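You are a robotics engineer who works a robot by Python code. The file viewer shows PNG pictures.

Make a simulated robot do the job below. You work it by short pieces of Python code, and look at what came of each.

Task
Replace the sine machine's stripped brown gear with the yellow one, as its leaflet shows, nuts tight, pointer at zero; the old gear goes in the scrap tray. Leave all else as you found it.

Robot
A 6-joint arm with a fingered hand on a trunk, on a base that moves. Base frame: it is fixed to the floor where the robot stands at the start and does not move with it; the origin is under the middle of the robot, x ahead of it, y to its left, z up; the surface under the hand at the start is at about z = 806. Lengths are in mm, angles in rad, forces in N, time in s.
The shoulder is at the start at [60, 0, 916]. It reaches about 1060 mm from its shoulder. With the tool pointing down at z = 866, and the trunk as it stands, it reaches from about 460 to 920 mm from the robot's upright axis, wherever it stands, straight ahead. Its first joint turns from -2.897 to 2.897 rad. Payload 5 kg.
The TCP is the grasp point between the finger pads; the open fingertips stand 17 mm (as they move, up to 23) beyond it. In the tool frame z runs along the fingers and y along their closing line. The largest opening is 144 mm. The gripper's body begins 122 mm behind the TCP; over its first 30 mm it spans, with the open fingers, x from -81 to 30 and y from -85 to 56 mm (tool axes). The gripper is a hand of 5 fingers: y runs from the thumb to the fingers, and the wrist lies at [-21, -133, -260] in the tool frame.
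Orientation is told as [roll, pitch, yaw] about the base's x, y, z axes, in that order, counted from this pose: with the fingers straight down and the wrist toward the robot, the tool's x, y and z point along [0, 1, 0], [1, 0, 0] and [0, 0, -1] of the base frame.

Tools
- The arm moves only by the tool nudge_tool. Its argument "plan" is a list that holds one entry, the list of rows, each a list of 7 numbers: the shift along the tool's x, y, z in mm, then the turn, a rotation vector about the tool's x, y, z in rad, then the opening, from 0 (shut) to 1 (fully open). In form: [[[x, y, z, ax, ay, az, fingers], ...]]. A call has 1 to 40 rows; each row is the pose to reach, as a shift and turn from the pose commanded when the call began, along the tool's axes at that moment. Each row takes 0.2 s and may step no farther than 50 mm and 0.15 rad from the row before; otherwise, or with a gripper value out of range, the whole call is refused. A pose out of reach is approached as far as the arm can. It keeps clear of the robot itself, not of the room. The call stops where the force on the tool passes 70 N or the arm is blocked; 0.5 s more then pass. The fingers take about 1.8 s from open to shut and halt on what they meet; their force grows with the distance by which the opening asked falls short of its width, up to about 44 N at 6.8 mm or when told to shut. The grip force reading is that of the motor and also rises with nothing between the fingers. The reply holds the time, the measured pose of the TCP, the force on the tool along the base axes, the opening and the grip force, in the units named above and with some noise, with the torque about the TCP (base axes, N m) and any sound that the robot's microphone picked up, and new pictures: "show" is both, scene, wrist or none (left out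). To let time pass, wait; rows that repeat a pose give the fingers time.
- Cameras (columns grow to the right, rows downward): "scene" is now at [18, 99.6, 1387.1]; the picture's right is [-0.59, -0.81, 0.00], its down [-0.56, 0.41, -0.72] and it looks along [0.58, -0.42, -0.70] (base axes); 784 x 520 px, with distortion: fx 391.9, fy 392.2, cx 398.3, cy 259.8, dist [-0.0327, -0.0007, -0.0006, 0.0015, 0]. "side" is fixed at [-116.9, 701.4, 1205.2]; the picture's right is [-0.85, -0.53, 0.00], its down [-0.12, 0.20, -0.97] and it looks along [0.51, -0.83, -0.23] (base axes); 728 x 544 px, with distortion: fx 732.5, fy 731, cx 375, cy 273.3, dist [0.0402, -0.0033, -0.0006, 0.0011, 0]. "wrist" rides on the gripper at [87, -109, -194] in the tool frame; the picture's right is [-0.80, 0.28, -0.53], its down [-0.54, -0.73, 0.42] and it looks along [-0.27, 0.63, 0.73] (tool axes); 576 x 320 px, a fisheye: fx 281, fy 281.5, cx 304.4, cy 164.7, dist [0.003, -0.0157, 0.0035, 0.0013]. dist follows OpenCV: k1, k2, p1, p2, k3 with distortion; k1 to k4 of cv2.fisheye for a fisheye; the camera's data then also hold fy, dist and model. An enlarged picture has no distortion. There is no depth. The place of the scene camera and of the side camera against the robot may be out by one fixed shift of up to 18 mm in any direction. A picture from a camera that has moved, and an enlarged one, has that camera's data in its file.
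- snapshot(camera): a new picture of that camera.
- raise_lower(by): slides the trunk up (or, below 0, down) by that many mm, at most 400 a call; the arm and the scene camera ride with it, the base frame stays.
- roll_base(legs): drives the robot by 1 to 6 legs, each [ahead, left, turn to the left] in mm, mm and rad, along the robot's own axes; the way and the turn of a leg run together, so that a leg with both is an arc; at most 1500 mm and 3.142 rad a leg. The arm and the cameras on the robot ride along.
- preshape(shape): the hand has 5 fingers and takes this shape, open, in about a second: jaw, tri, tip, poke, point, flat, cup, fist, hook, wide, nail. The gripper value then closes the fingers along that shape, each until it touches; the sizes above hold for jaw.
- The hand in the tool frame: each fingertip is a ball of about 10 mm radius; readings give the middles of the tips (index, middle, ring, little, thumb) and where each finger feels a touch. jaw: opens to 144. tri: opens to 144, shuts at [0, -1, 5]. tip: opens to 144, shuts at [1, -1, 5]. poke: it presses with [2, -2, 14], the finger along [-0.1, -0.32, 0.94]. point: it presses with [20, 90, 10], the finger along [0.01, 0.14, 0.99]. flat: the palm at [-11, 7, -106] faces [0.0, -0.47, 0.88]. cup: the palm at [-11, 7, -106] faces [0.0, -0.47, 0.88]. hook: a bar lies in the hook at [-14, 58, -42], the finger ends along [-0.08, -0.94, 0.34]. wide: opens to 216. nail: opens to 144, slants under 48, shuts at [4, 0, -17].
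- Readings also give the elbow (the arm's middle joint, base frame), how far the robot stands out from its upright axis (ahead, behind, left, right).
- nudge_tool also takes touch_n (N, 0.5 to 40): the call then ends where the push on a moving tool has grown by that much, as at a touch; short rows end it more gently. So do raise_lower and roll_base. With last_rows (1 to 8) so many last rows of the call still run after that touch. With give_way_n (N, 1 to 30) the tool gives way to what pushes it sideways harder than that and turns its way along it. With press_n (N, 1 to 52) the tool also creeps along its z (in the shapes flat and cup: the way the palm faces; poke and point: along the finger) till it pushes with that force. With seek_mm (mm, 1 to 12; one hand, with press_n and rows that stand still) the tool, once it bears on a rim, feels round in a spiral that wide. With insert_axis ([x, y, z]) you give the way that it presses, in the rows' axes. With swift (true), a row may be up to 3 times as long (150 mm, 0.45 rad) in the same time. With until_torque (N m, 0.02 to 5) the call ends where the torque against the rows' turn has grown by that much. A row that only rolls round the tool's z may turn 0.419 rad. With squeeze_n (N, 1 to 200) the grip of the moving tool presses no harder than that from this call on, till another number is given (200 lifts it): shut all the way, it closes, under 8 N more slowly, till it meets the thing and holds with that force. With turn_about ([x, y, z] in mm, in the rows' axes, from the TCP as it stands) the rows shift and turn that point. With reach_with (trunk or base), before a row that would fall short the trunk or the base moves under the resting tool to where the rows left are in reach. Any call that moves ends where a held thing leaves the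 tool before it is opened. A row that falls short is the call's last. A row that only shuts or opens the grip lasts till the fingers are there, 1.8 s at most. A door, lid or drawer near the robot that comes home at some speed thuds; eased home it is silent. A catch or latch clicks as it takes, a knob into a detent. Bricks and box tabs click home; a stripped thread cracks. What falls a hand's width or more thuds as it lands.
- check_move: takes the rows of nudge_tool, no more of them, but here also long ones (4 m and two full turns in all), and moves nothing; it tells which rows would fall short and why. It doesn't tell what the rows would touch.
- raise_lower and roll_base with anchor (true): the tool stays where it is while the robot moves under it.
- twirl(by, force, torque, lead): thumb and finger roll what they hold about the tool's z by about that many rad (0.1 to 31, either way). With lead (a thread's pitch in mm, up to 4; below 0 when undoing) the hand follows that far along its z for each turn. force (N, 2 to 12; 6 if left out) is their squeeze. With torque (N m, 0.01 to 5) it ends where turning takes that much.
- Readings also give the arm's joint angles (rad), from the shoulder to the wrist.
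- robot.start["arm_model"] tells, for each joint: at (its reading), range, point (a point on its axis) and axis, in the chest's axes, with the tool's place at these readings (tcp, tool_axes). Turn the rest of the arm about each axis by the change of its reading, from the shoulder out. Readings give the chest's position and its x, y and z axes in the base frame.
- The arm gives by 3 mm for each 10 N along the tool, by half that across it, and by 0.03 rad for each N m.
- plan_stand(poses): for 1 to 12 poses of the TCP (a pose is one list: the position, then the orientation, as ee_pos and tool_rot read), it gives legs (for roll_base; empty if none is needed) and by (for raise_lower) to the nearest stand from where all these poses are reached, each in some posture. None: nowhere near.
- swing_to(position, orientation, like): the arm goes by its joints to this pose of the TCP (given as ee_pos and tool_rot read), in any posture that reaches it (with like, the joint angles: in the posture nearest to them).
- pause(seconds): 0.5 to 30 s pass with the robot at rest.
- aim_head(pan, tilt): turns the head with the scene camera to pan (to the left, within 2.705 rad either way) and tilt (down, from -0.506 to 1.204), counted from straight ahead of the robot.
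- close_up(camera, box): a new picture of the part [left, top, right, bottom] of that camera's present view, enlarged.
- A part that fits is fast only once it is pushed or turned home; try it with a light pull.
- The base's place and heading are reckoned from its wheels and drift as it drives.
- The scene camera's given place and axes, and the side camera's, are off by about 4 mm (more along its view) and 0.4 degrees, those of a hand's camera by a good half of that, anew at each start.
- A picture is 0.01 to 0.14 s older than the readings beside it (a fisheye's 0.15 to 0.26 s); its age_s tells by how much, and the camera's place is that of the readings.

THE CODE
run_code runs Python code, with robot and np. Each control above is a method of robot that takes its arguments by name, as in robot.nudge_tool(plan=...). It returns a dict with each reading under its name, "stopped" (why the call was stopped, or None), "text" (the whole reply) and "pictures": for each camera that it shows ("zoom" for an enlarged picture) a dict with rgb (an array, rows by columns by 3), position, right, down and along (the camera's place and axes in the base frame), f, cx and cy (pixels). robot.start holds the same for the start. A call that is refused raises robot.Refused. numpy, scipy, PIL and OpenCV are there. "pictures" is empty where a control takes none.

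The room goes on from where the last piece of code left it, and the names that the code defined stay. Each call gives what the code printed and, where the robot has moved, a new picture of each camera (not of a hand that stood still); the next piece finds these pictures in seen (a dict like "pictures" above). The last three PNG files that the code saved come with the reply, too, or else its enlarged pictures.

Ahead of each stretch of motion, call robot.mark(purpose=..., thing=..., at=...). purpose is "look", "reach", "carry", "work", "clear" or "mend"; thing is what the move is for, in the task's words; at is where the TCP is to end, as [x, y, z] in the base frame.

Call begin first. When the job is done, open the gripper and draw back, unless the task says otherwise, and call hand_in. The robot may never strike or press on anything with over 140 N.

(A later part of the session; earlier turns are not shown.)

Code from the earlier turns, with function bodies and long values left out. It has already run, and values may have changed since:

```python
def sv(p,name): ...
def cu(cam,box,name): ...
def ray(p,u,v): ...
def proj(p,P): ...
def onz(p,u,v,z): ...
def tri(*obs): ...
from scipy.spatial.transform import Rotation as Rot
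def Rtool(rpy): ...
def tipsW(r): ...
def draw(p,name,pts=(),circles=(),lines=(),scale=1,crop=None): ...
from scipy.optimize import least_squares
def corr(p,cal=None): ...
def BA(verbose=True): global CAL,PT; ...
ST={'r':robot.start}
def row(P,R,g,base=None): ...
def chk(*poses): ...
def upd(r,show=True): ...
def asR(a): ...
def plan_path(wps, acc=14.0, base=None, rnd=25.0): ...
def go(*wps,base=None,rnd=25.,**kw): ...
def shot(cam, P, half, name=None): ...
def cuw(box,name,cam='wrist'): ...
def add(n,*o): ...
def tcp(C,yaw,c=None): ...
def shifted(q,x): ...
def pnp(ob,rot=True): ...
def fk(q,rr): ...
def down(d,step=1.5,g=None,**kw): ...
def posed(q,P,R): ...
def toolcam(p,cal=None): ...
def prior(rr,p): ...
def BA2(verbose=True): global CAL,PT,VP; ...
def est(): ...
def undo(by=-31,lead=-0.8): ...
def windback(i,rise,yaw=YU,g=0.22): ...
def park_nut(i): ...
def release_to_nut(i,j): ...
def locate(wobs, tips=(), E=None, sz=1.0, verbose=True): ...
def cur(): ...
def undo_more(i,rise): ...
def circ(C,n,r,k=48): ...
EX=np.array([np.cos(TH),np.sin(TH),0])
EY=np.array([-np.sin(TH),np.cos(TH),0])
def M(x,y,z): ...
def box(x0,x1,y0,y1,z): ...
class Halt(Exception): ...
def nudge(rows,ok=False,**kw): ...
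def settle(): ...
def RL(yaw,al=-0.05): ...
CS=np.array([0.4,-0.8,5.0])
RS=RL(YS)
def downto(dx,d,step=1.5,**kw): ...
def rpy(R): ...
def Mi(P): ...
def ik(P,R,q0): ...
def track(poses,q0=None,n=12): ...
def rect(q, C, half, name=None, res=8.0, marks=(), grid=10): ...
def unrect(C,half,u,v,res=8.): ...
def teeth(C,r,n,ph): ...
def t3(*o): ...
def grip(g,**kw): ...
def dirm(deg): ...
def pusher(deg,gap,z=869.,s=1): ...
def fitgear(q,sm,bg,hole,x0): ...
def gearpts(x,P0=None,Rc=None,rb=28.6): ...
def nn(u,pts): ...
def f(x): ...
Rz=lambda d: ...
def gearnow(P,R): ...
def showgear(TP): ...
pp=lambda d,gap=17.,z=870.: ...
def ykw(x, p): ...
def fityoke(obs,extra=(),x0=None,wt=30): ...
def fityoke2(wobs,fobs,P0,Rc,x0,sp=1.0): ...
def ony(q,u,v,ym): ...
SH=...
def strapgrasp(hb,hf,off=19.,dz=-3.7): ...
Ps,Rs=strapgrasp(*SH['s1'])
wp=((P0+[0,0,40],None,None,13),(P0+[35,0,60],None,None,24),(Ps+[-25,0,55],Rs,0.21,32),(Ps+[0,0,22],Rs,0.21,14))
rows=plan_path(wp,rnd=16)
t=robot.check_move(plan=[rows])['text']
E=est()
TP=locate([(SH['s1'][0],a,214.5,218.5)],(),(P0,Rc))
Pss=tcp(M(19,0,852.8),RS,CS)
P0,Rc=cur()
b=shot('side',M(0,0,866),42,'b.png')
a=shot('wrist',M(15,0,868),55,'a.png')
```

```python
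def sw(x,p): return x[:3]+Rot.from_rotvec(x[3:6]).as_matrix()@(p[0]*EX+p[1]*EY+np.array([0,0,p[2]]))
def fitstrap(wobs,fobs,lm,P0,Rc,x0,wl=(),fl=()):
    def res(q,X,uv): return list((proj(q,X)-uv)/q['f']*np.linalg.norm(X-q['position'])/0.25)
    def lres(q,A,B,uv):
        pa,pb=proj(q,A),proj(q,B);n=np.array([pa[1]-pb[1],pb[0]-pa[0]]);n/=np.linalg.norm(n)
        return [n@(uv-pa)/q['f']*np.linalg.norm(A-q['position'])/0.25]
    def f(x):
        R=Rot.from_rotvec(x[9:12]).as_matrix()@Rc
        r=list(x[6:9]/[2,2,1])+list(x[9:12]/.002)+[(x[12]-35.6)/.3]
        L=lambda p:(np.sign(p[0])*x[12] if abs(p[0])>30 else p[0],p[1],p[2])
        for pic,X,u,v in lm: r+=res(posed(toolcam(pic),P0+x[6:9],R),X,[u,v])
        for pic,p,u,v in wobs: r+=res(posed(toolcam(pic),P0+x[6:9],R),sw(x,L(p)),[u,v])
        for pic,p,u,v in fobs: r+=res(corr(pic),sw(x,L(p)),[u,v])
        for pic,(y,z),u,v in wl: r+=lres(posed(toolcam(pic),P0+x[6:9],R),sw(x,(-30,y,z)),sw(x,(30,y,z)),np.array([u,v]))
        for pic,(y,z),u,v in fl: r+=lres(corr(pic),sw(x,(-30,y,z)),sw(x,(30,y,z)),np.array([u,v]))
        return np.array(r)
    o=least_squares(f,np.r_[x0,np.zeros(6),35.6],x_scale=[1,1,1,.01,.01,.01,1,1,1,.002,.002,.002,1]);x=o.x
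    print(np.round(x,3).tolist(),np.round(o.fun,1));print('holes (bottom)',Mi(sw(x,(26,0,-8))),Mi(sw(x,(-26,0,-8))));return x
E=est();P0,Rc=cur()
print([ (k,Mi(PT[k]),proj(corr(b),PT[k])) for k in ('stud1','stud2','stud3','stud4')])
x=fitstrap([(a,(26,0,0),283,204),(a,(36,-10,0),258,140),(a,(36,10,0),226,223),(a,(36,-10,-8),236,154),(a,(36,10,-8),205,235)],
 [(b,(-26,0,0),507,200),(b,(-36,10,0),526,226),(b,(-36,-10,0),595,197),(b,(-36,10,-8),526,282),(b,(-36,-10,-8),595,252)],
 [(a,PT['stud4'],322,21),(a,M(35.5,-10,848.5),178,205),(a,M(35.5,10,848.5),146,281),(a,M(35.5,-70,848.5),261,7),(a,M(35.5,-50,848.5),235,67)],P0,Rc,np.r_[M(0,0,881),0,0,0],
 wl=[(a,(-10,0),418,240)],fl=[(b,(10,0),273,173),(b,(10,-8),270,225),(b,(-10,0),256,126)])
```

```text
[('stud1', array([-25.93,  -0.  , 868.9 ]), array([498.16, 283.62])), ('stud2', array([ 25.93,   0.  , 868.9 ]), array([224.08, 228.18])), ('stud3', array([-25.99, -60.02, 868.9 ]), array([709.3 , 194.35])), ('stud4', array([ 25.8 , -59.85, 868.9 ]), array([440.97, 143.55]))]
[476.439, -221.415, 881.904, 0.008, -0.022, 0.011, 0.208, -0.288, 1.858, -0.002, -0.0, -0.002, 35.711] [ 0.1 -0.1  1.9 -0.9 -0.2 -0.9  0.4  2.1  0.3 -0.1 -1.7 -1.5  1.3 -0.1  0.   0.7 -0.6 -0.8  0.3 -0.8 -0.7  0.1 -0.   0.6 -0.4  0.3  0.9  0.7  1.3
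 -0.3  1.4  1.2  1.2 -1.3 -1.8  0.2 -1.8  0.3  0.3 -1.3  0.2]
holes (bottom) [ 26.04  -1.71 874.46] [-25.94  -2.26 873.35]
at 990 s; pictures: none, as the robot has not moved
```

```python
Pt=P0+x[6:9];OFF=Pt-E[0];Rt=Rc
Rcor=Rot.from_rotvec(x[3:6]).as_matrix().T
ST_T=Rt.T@(x[:3]-Pt);Rn=Rcor@Rt
Pn=tcp(M(0,0,881.5),Rn,ST_T)
zs=[0.3,1.2,2.4,3.6,4.8,6,7.2]
r=nudge([row(Pn-[0,0,z],Rn,ST['g'],(Pt,Rt)) for z in zs],touch_n=3)
settle()
b=shot('side',M(0,0,864),42,'b.png');a=shot('wrist',M(15,0,868),55,'a.png')
def drawstrap(p,name,ym,z):
    draw(corr(p),name,lines=[box(-35.7,35.7,ym-10,ym+10,z),box(-35.7,35.7,ym-10,ym+10,z-8)],circles=[(M(s*26,ym,z),3.7) for s in (-1,1)],scale=1.4)
drawstrap(b,'b.png',0,874.3)
```

```text
t 991.5 pos [496.3, -218.5, 874.6] rot [-0.018, -0.066, -1.623] F [-0.2, 0.1, -0.9] Tq [-0.03, -0.03, 0.0] w 18.5 gf 21.4 stop None
    fingertips: [[1.2, 18.4, 4.4], [-11.9, -3.2, -82.6], [-36.9, -5.9, -92.8], [-51.5, -7.0, -100.4], [0.9, -17.2, 4.3]]
    touch: [[1.3, 10.4, 5.7], -, -, -, [0.6, -9.7, 3.7]]
    joints allow a turn about the tool's z of: [2.618, -1.047]
settled [ 495.26 -218.19  876.81] mean F [-0.08, -0.44, -0.14]
at 992 s; pictures: scene, wrist, side, a.png, b.png
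```

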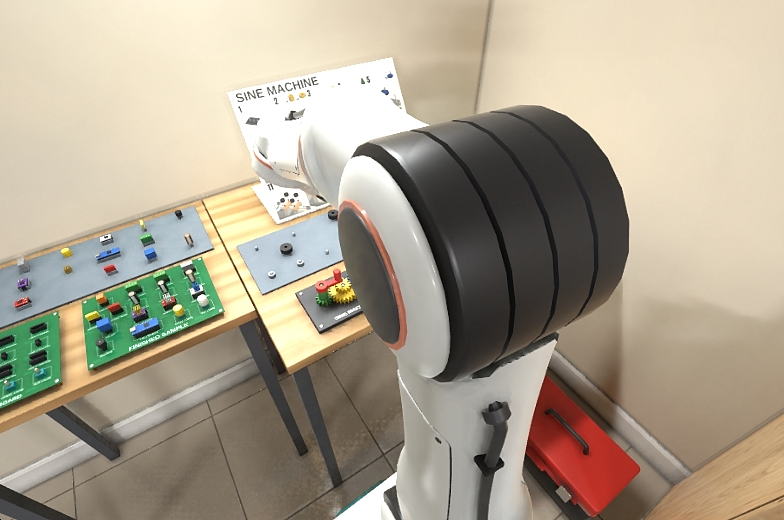

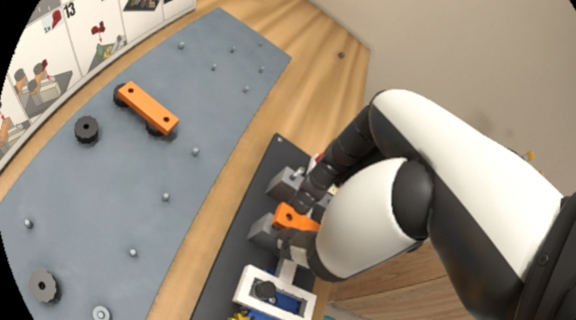

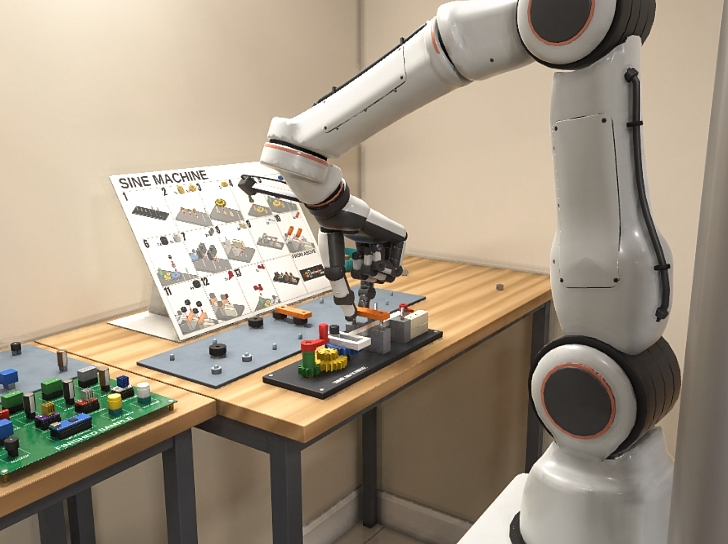

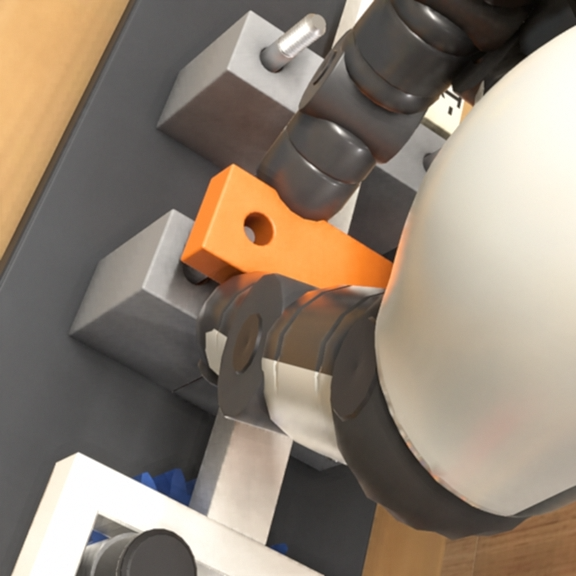

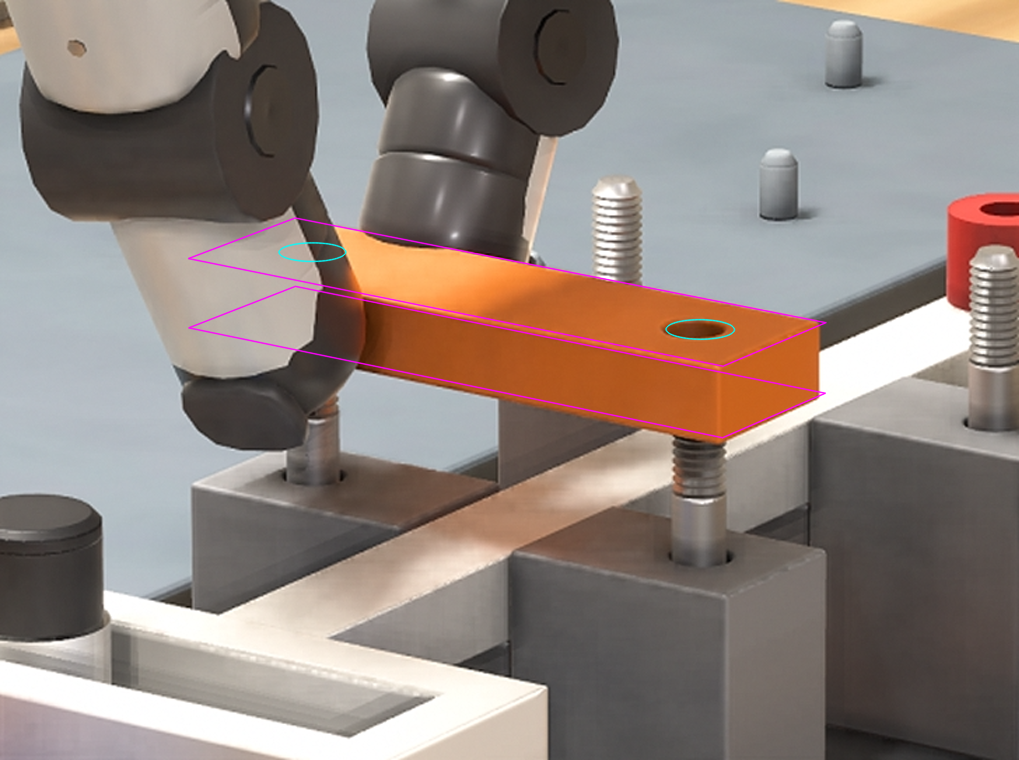

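```python
r=downto([0,0],18.8,1.7,touch_n=3.5)
settle()
b=shot('side',M(0,0,856),42,'b.png');a=shot('wrist',M(15,0,856),55,'a.png')
drawstrap(b,'b.png',0,856.5)
```

```text
t 995.2 pos [497.6, -219.9, 857.7] rot [-0.018, -0.065, -1.625] F [-2.0, -0.4, 0.1] Tq [0.0, 0.02, -0.02] w 18.4 gf 21.7 stop stopped in row 12: the force on the tool changed by as much as was asked; the commanded pose now lies on the row's line, as far along as the tool got
    fingertips: [[1.2, 18.4, 4.4], [-11.9, -3.2, -82.6], [-36.9, -5.9, -92.8], [-51.5, -7.0, -100.4], [1.2, -16.8, 3.0]]
    touch: [[1.4, 11.2, 5.2], -, -, -, [1.1, -9.0, 4.4]]
    joints allow a turn about the tool's z of: [2.618, -1.047]
    stopped in row 12: the force on the tool changed by as much as was asked; the commanded pose now lies on the row's line, as far along as the tool got
settled [ 495.63 -219.61  859.23] mean F [-0.96, 0.31, -0.03]
at 996 s; pictures: scene, wrist, side, a.png, b.png
```

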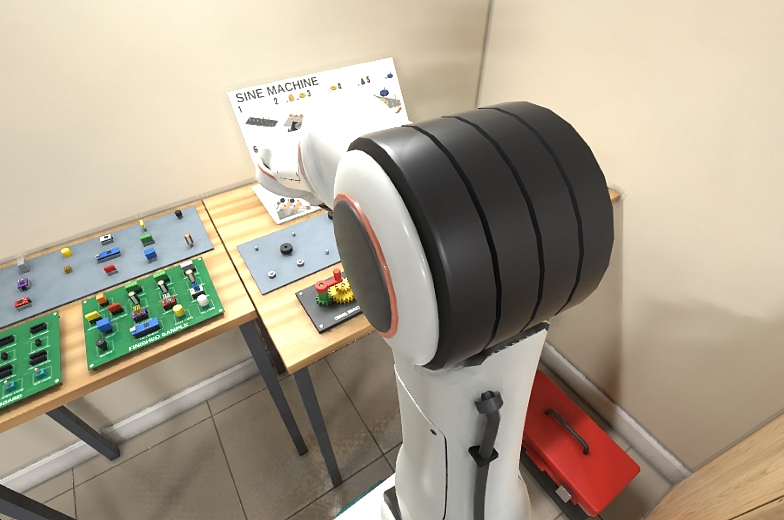

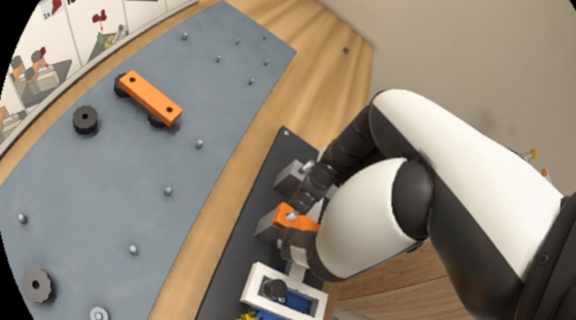

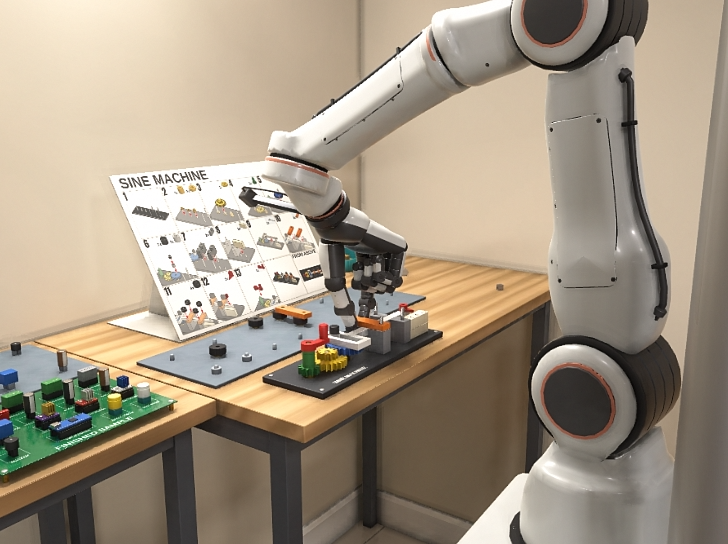

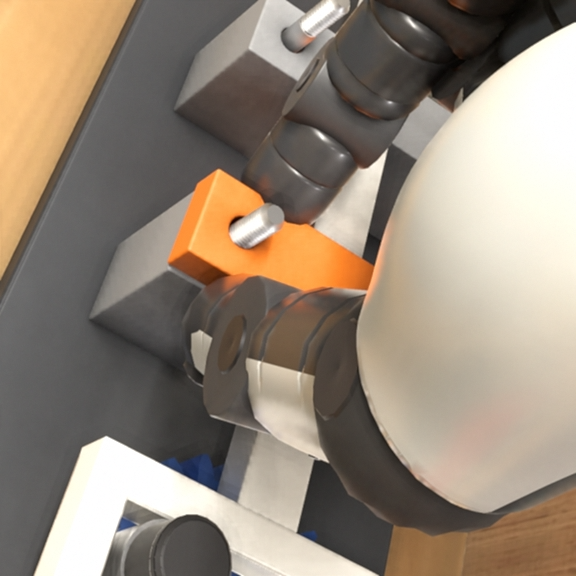

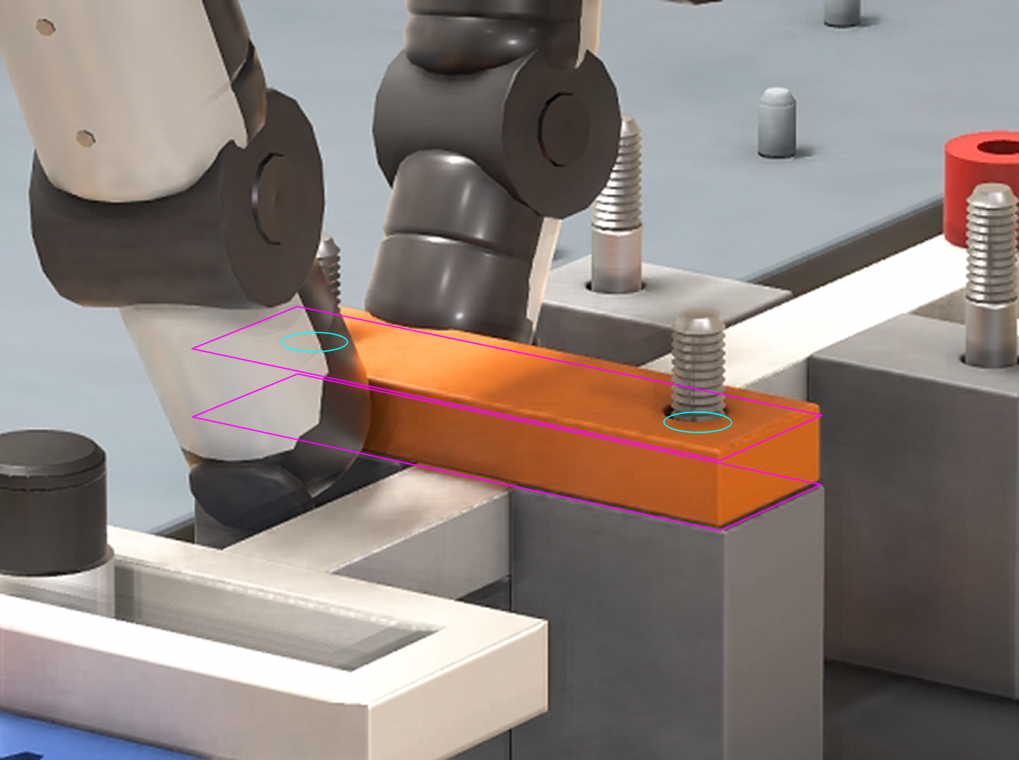

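```python
Ps,Rs=strapgrasp(*SH['s2']);print(Ps,rpy(Rs))
P0,Rc=cur()
robot.mark(purpose='clear',thing='left strap',at=[float(P0[0]),float(P0[1]),895])
grip(0.21)
robot.mark(purpose='reach',thing='right strap',at=[float(v) for v in Ps])
P0,Rc=cur()
go((P0+[0,0,32],None,None,12),(P0+[40,-8,40],None,None,24),(Ps+[-25,5,48],Rs,0.21,32),(Ps+[0,0,22],Rs,0.21,14),rnd=14)
settle()
b=shot('side',Ps+[-15,0,8],50,'b.png');a=shot('wrist',Ps+[-5,20,0],70,'a.png');c=shot('side',M(0,0,856),50,'c.png')
P0,Rc=cur();qq=posed(toolcam(a),P0,Rc);print([proj(qq,p) for p in SH['s2']],proj(qq,PT['D']),PT['D'])
```

```text
[ 687.01 -278.56  832.23] [-0.   -0.05 -1.69]
t 997.2 pos [497.1, -220.0, 857.2] rot [-0.018, -0.065, -1.625] F [-0.9, 0.3, 0.1] Tq [0.02, -0.02, 0.02] w 31.7 gf 0.1 stop None
    mean force: [-0.23, 0.08, 0.11]
    fingertips: [[0.6, 25.3, 5.9], [-12.3, -7.3, -71.9], [-36.7, -7.5, -83.3], [-52.2, -10.9, -91.5], [0.3, -26.3, 4.3]]
    joints allow a turn about the tool's z of: [2.618, -1.047]
t 1000.3 pos [688.5, -276.6, 852.3] rot [-0.002, -0.048, -1.688] F [0.3, 0.4, 0.1] Tq [0.02, 0.03, 0.03] w 31.7 gf 0.0 stop None
    fingertips: [[0.1, 25.3, 6.6], [-13.2, -6.5, -66.7], [-36.3, -10.0, -79.1], [-51.1, -11.1, -88.1], [0.3, -26.3, 4.3]]
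    joints allow a turn about the tool's z of: [0.698, -1.222]
settled [ 687.11 -277.71  854.04] mean F [0.09, -0.07, 0.28]
[array([266.82, 180.79]), array([412.97, 266.73])] [147.45 392.81] [ 707.56 -219.95  821.95]
at 1001 s; pictures: scene, wrist, side, b.png, a.png, c.png
```

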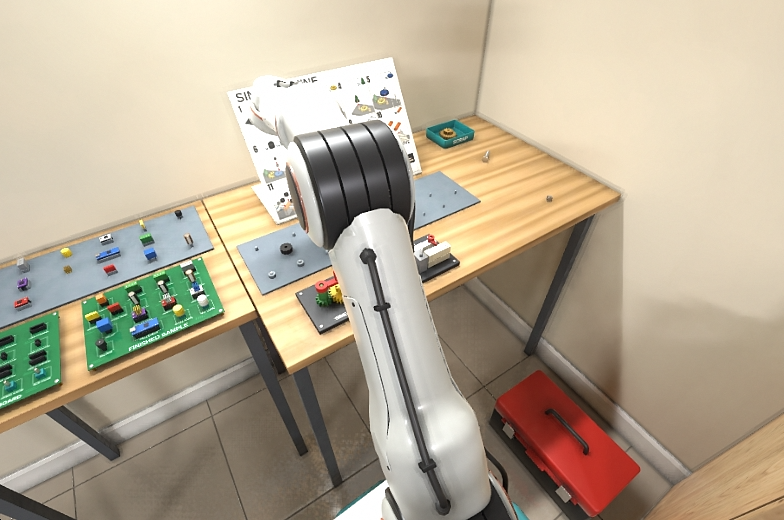

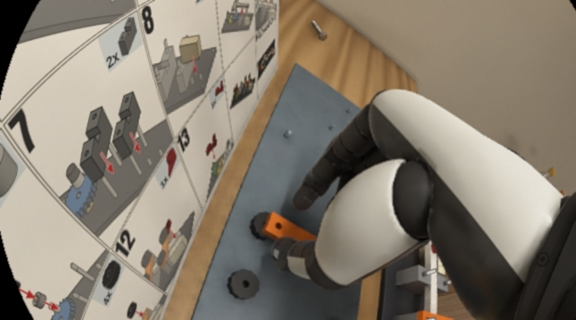

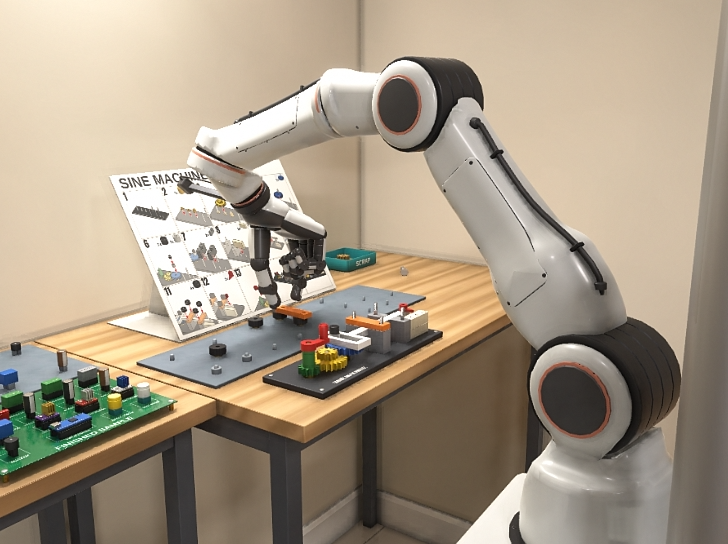

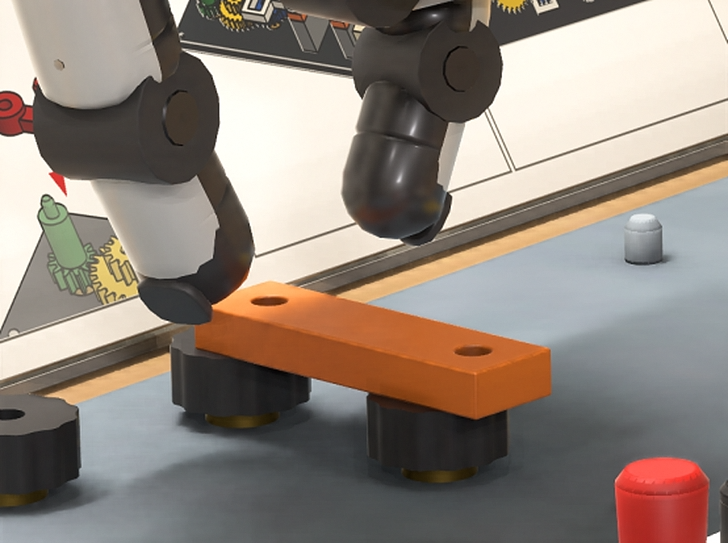

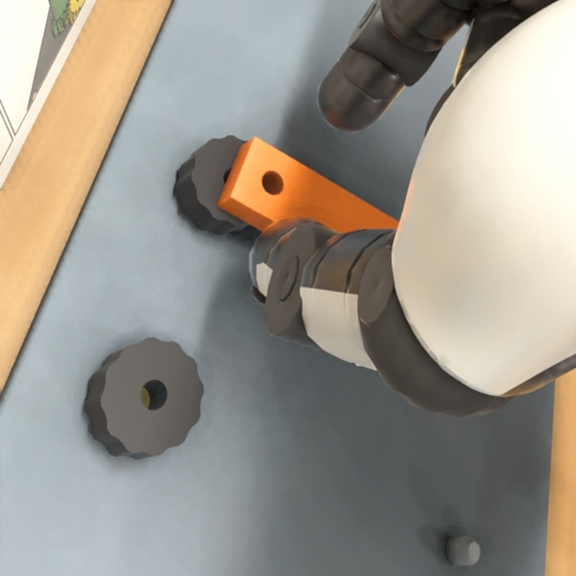

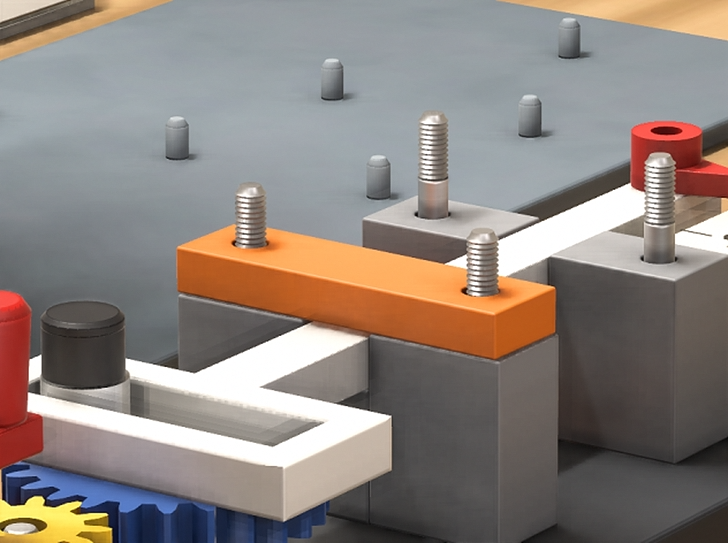

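```python
E=est();TP=locate([(SH['s2'][0],a,272,182),('D',a,153,395)],(),(P0,Rc));OFF=TP[0]-E[0]
go((Ps+[0,0,5],Rs,None,7))
P0,Rc=cur();print(P0)
r=downto((Ps-P0)[:2]*0.7,P0[2]-Ps[2],1.7,touch_n=2.5)
r=grip(0.0,squeeze_n=22)
assert 16<r['width']<21
Pss=tcp(M(19,-60,853.3),RS,CS)
robot.mark(purpose='carry',thing='right strap',at=[float(v) for v in Pss])
P0,Rc=cur()
go((P0+[0,0,8],None,None,3),(P0+[-4,0,30],None,None,10),(P0+[-40,0,62],None,None,18),(Pss+[30,0,44],RS,None,28),(Pss+[0,0,38],RS,None,14),(Pss+[0,0,25],RS,None,7),rnd=14)
settle();upd(ST['r'])
b=shot('side',M(0,-60,866),42,'b.png');a=shot('wrist',M(15,-50,868),55,'a.png')
```

```text
shift [ 1.39 -0.05 -0.34] [ 0.02 -0.02 -0.04] res [-0.26  0.33  0.09 -0.27]
t 1001.8 pos [687.9, -278.6, 834.8] rot [0.0, -0.048, -1.688] F [0.5, -1.0, -0.2] Tq [0.01, -0.02, -0.01] w 31.7 gf 0.0 stop None
    fingertips: [[0.1, 25.3, 6.6], [-13.2, -6.5, -66.7], [-36.3, -10.0, -79.1], [-51.1, -11.1, -88.1], [0.3, -26.3, 4.3]]
    joints allow a turn about the tool's z of: [0.698, -1.222]
[ 687.27 -278.72  836.2 ]
t 1002.8 pos [687.1, -278.7, 830.9] rot [0.0, -0.048, -1.688] F [-0.9, -0.3, 0.4] Tq [-0.04, 0.02, -0.02] w 31.7 gf 0.0 stop None
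    fingertips: [[0.1, 25.3, 6.6], [-13.2, -6.5, -66.7], [-36.3, -10.0, -79.1], [-51.1, -11.1, -88.1], [0.3, -26.3, 4.3]]
    joints allow a turn about the tool's z of: [0.698, -1.222]
t 1004.3 pos [687.0, -278.6, 831.0] rot [0.0, -0.048, -1.688] F [-0.9, -0.4, -0.7] Tq [0.02, -0.03, 0.04] w 16.7 gf 22.0 stop None
    mean force: [0.09, 0.11, 0.16]
    fingertips: [[0.6, 15.9, 4.8], [-12.9, -4.7, -75.4], [-34.5, -9.2, -87.0], [-50.9, -10.0, -94.7], [0.2, -19.7, 4.1]]
    touch: [[1.2, 9.9, 5.2], -, -, -, [-0.7, -11.4, 4.3]]
    joints allow a turn about the tool's z of: [0.698, -1.222]
t 1008.1 pos [490.8, -280.5, 882.9] rot [0.0, -0.055, -1.617] F [0.4, 0.3, 0.4] Tq [0.03, 0.0, -0.03] w 16.7 gf 21.9 stop None
    fingertips: [[0.6, 15.9, 4.8], [-12.3, -3.0, -83.3], [-35.7, -6.4, -93.0], [-53.1, -7.8, -99.6], [0.2, -19.7, 4.1]]
    touch: [[1.0, 9.1, 5.3], -, -, -, [-0.3, -11.1, 3.8]]
    joints allow a turn about the tool's z of: [2.793, -0.873]
settled [ 491.67 -280.51  884.26] mean F [0.18, -0.36, 0.04]
t 1008.6 pos [490.8, -280.5, 883.1] rot [-0.002, -0.054, -1.618] F [0.3, -1.0, -0.6] Tq [0.01, -0.02, 0.02] w 16.7 gf 21.8 stop None
    mean force: [0.18, -0.36, 0.04]
    fingertips: [[0.6, 15.9, 4.8], [-12.3, -3.0, -83.3], [-35.7, -6.4, -93.0], [-53.1, -7.8, -99.6], [0.2, -19.7, 4.1]]
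    touch: [[1.1, 9.2, 5.3], -, -, -, [-0.1, -11.1, 4.0]]
at 1009 s; pictures: scene, wrist, side, b.png, a.png
```

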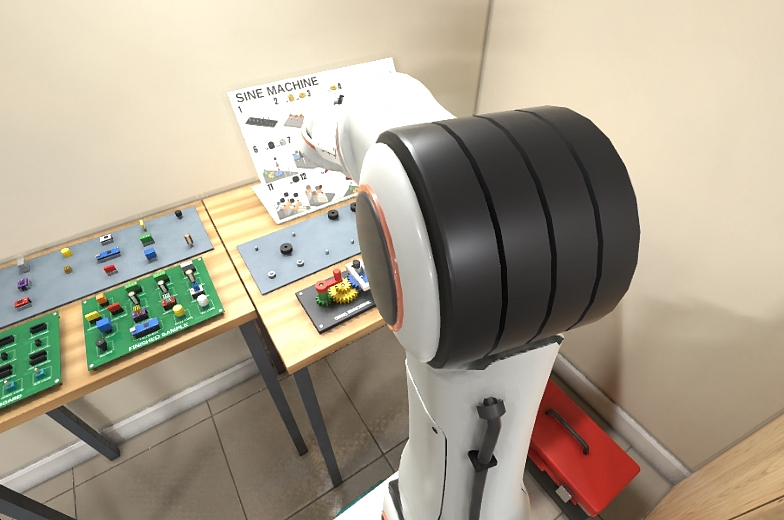

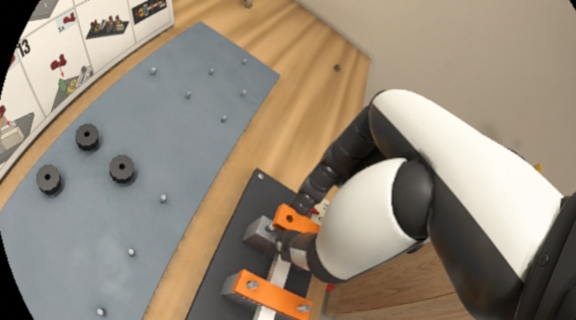

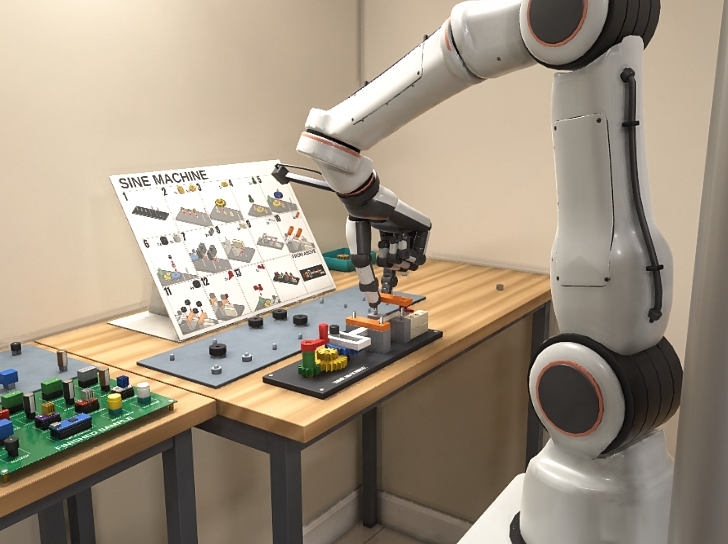

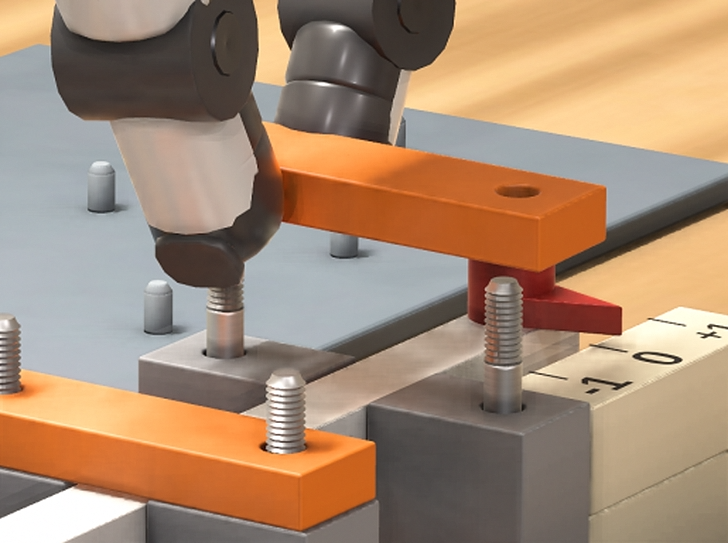

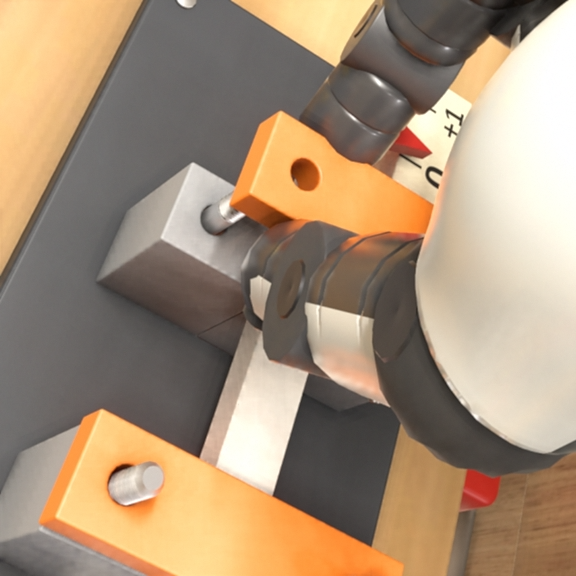

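```python
E=est();P0,Rc=cur()
x=fitstrap([(a,(26,0,0),305,174),(a,(36,-10,0),280,111),(a,(36,10,0),249,193),(a,(36,-10,-8.3),259,125),(a,(36,10,-8.3),229,205)],
 [(b,(-26,0,0),517,191),(b,(-36,10,0),538,217),(b,(-36,-10,0),606,186),(b,(-36,10,-8.3),538,272),(b,(-36,-10,-8.3),606,241)],
 [(a,PT['stud2'],152,478),(a,M(35.5,-70,848.5),193,163),(a,M(35.5,-50,848.5),162,238)],P0,Rc,np.r_[M(0,-60,881),0,0,0],
 wl=[(a,(-10,0),433,204)],fl=[(b,(10,0),283,169),(b,(10,-8.3),283,222),(b,(-10,0),265,122)])
```

```text
[471.637, -279.174, 883.558, -0.014, -0.009, 0.005, -1.316, 0.141, 0.094, -0.0, 0.0, 0.0, 35.701] [-0.7  0.1  0.1 -0.2  0.   0.   0.3  0.5  0.   0.9 -1.1 -0.4  0.6 -0.9  0.2 -0.2 -0.4 -0.2  0.2  0.9 -0.7 -0.3  0.6  1.   0.8 -0.1  0.6  0.4  0.9
 -0.5 -1.  -0.1 -1.1  0.5 -0.1 -1.1  0.4]
holes (bottom) [ 23.61 -59.94 875.8 ] [-28.39 -60.21 875.32]
at 1009 s; pictures: none, as the robot has not moved
```

```python
Pt=P0+x[6:9];OFF=Pt-E[0];Rt=Rc
Rcor=Rot.from_rotvec(x[3:6]).as_matrix().T
ST_T=Rt.T@(x[:3]-Pt);Rn=Rcor@Rt
Pn=tcp(M(-0.1,-59.95,883),Rn,ST_T)
zs=[0.4,1.6,3,4.4,5.8,7,8.2]
r=nudge([row(Pn-[0,0,z],Rn,ST['g'],(Pt,Rt)) for z in zs],touch_n=3)
settle()
b=shot('side',M(0,-60,864),42,'b.png');a=shot('wrist',M(15,-50,868),55,'a.png')
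drawstrap(b,'b.png',-60,874.8)
```

```text
t 1011.5 pos [494.9, -280.8, 874.6] rot [-0.014, -0.039, -1.617] F [-2.8, 0.0, 1.1] Tq [0.0, 0.0, -0.01] w 16.7 gf 22.3 stop stopped in row 7: the force on the tool changed by as much as was asked; the commanded pose now lies on the row's line, as far along as the tool got
    fingertips: [[0.6, 15.9, 4.8], [-12.3, -3.0, -83.3], [-35.7, -6.4, -93.0], [-53.1, -7.8, -99.6], [0.2, -19.7, 4.1]]
    touch: [[1.3, 8.9, 5.3], -, -, -, [0.4, -10.1, 4.6]]
    joints allow a turn about the tool's z of: [2.793, -0.873]
    stopped in row 7: the force on the tool changed by as much as was asked; the commanded pose now lies on the row's line, as far along as the tool got
settled [ 493.86 -280.36  876.07] mean F [-2.95, 0.54, 0.74]
at 1012 s; pictures: scene, wrist, side, a.png, b.png
```

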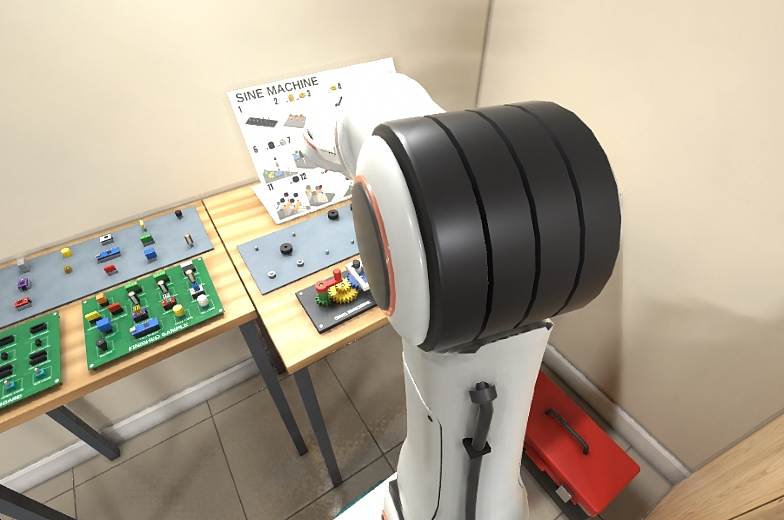

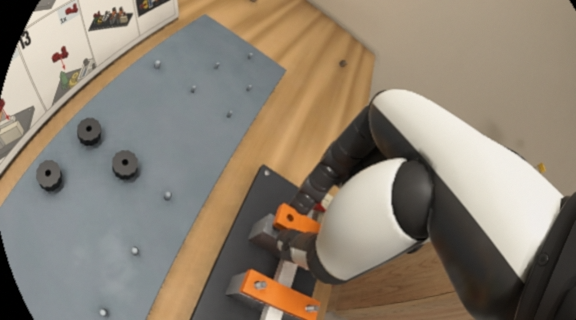

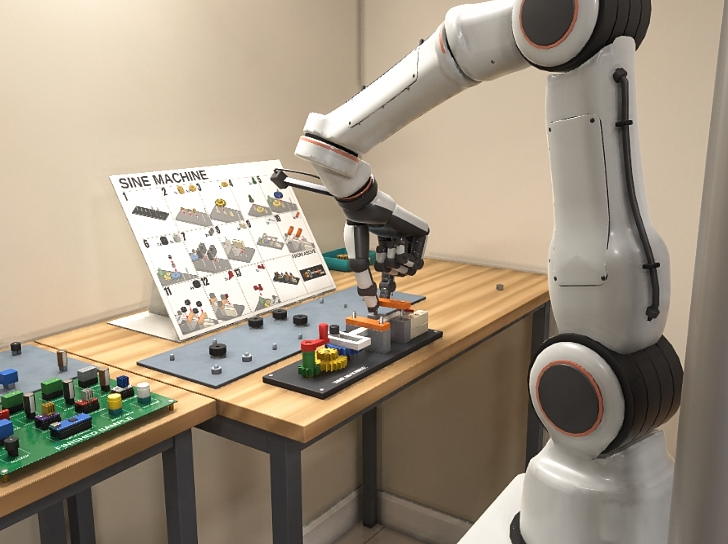

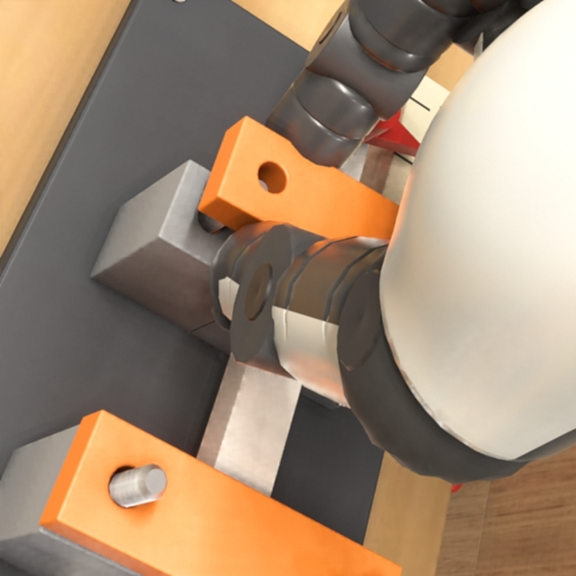

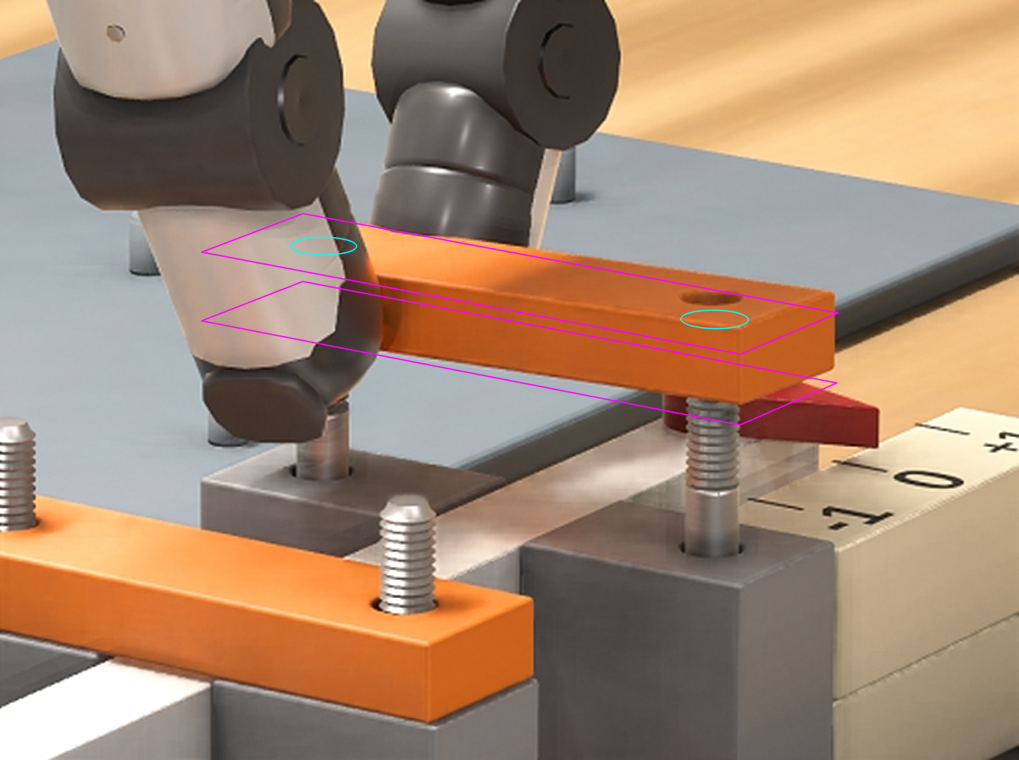

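```python
E=est();P0,Rc=cur();k=1.4
x=fitstrap([(a,(26,0,0),272,177),(a,(36,-10,0),247,116),(a,(36,10,0),216,197),(a,(36,-10,-8.3),226,130),(a,(36,10,-8.3),197,208)],
 [(b,(-26,0,0),711/k,297/k),(b,(-36,10,0),741/k,327/k),(b,(-36,-10,0),834/k,291/k),(b,(-36,10,-8.3),741/k,402/k),(b,(-36,-10,-8.3),834/k,365/k)],
 [(a,PT['stud2'],154,480),(a,M(35.5,-70,848.5),190,160),(a,M(35.5,-50,848.5),158,236)],P0,Rc,np.r_[M(0,-60,876),0,0,0],
 wl=[(a,(-10,0),399,205)],fl=[(b,(10,0),380/k,276/k),(b,(10,-8.3),382/k,347/k),(b,(-10,0),372/k,228/k)])
print(ony(corr(b),713/k,480/k,-60),ony(corr(b),322/k,450/k,-60))
```

```text
[474.808, -280.122, 875.854, 0.03, 0.035, 0.006, 0.004, 0.261, -0.087, -0.0, 0.0, 0.0, 35.646] [ 0.   0.1 -0.1 -0.1  0.1  0.1  0.2  0.2  0.2  0.5 -1.   0.6  0.3 -1.2 -0.  -1.1 -0.6  0.2 -0.9  0.8  0.2  0.2  1.4  0.8  0.5 -0.7  0.   0.7  0.
 -0.7 -0.2  0.8 -0.2  0.4 -0.4  0.5 -1.1]
holes (bottom) [ 26.44 -60.38 866.93] [-25.53 -60.73 868.79]
[-26.16 -60.   856.39] [ 26.01 -60.   850.85]
at 1012 s; pictures: none, as the robot has not moved
```

```python
Pt=P0+x[6:9];OFF=Pt-E[0];Rt=Rc
d=-0.9*EX+0.6*EY
Hb=sw(x,(26,0,-4));HT=Rt.T@(Hb-Pt)
rows=[row(Pt+d+[0,0,0.2],Rt,ST['g'],(Pt,Rt))]
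for i,z in enumerate([0,0.8,1.8,3,4.2]):
    f=min(1,i/3);Rn=Rot.from_rotvec([-0.015*f,-0.025*f,0]).as_matrix()@Rt
    rows.append(row(tcp(Hb+d-[0,0,z],Rn,HT),Rn,ST['g'],(Pt,Rt)))
r=nudge(rows,touch_n=5)
settle()
b=shot('side',M(0,-60,864),42,'b.png');a=shot('wrist',M(15,-50,868),55,'a.png')
drawstrap(b,'b.png',-60,870.8)
```

```text
t 1013.6 pos [494.7, -279.9, 870.7] rot [0.018, -0.052, -1.618] F [-2.7, -0.4, -0.1] Tq [0.0, 0.02, -0.01] w 17.1 gf 22.0 stop None
    fingertips: [[1.4, 16.5, 5.9], [-12.3, -3.0, -83.3], [-35.7, -6.4, -93.0], [-53.1, -7.8, -99.6], [0.5, -17.6, 3.0]]
    touch: [[1.3, 9.6, 4.8], -, -, -, [0.5, -10.5, 3.5]]
    joints allow a turn about the tool's z of: [2.793, -0.873]
settled [ 493.18 -279.57  871.95] mean F [-1.92, 0.09, 0.54]
at 1014 s; pictures: scene, wrist, side, a.png, b.png
```

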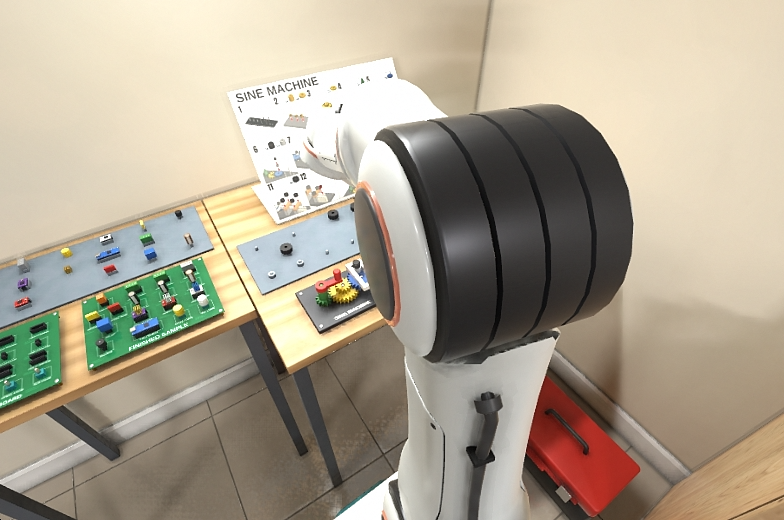

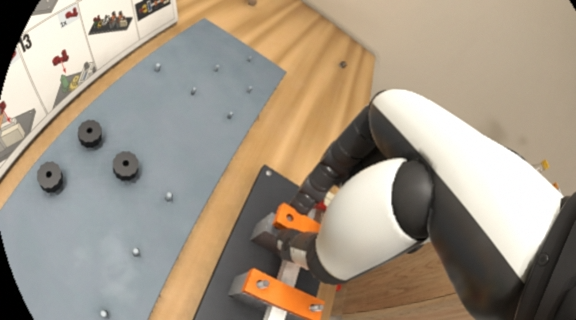

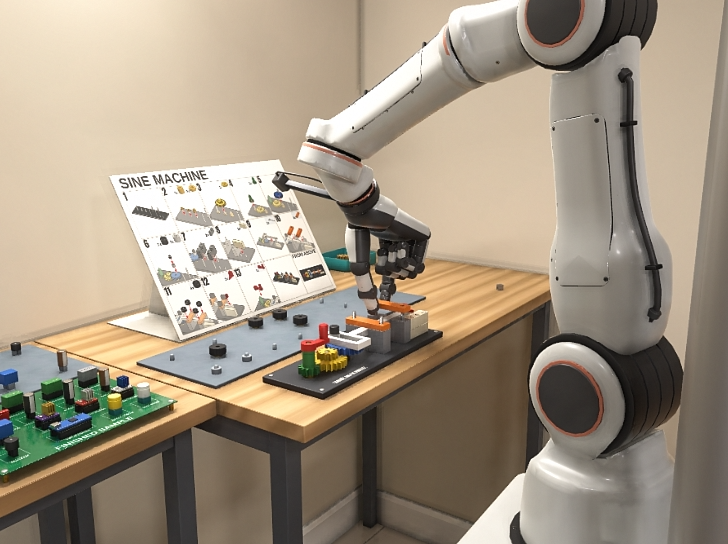

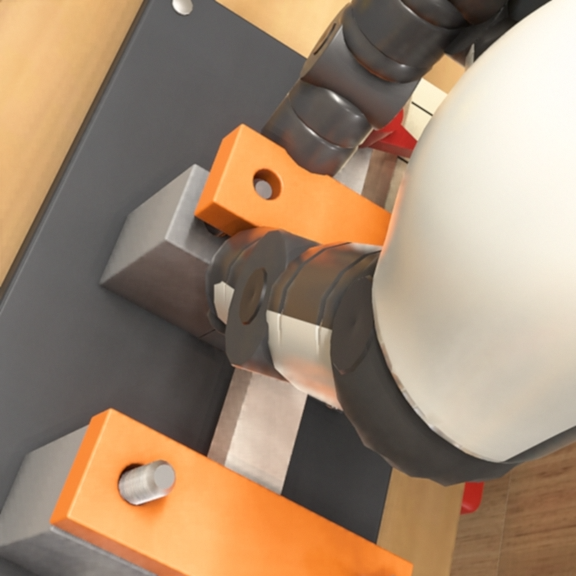

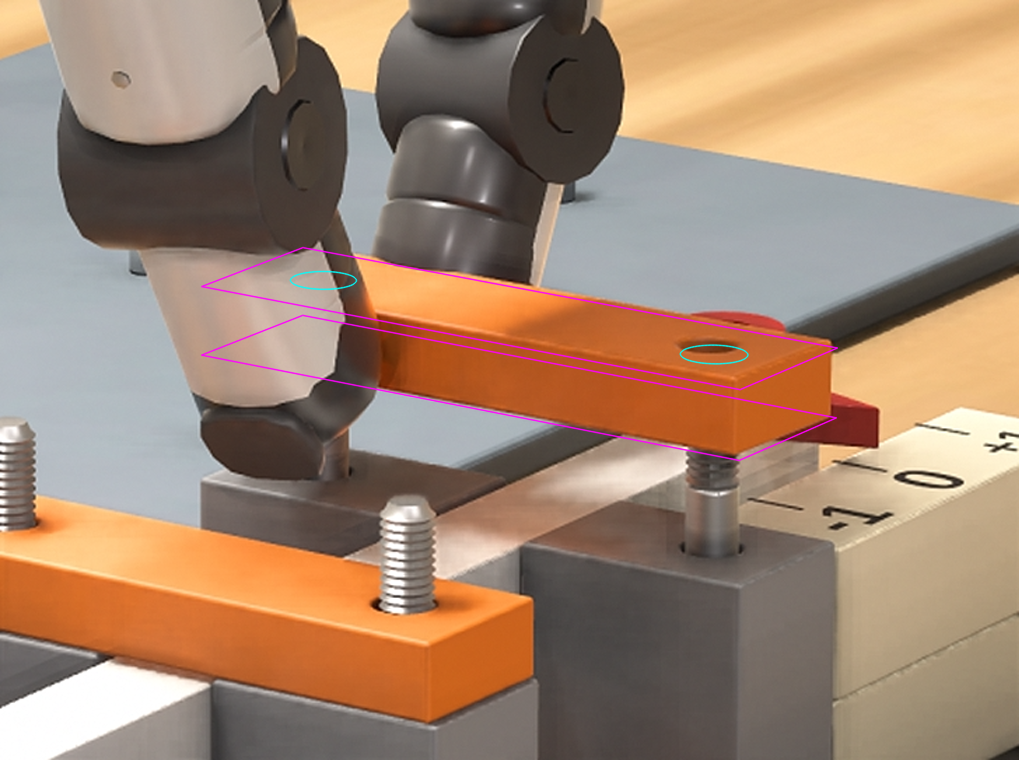

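```python
r=downto([-0.8,0],15.2,1.7,touch_n=4.5)
settle()
b=shot('side',M(0,-60,856),42,'b.png')
drawstrap(b,'b.png',-60,857)
a=shot('wrist',[685,-255,822],60,'a.png');c=shot('side',[685,-255,818],55,'c.png')
```

```text
t 1016.0 pos [492.4, -280.0, 863.3] rot [0.018, -0.052, -1.618] F [-3.2, 0.8, 1.3] Tq [-0.02, -0.01, -0.01] w 15.8 gf 22.1 stop stopped in row 7: the force on the tool changed by as much as was asked; the commanded pose now lies on the row's line, as far along as the tool got
    fingertips: [[2.7, 15.5, 6.0], [-12.3, -3.0, -83.3], [-35.7, -6.4, -93.0], [-53.1, -7.8, -99.6], [0.7, -18.1, 3.5]]
    touch: [[2.9, 10.4, 5.3], -, -, -, [1.1, -9.6, 3.9]]
    joints allow a turn about the tool's z of: [2.793, -0.873]
    stopped in row 7: the force on the tool changed by as much as was asked; the commanded pose now lies on the row's line, as far along as the tool got
settled [ 491.73 -279.85  864.79] mean F [-2.29, 0.03, 0.7]
at 1016 s; pictures: scene, wrist, side, b.png, a.png, c.png
```

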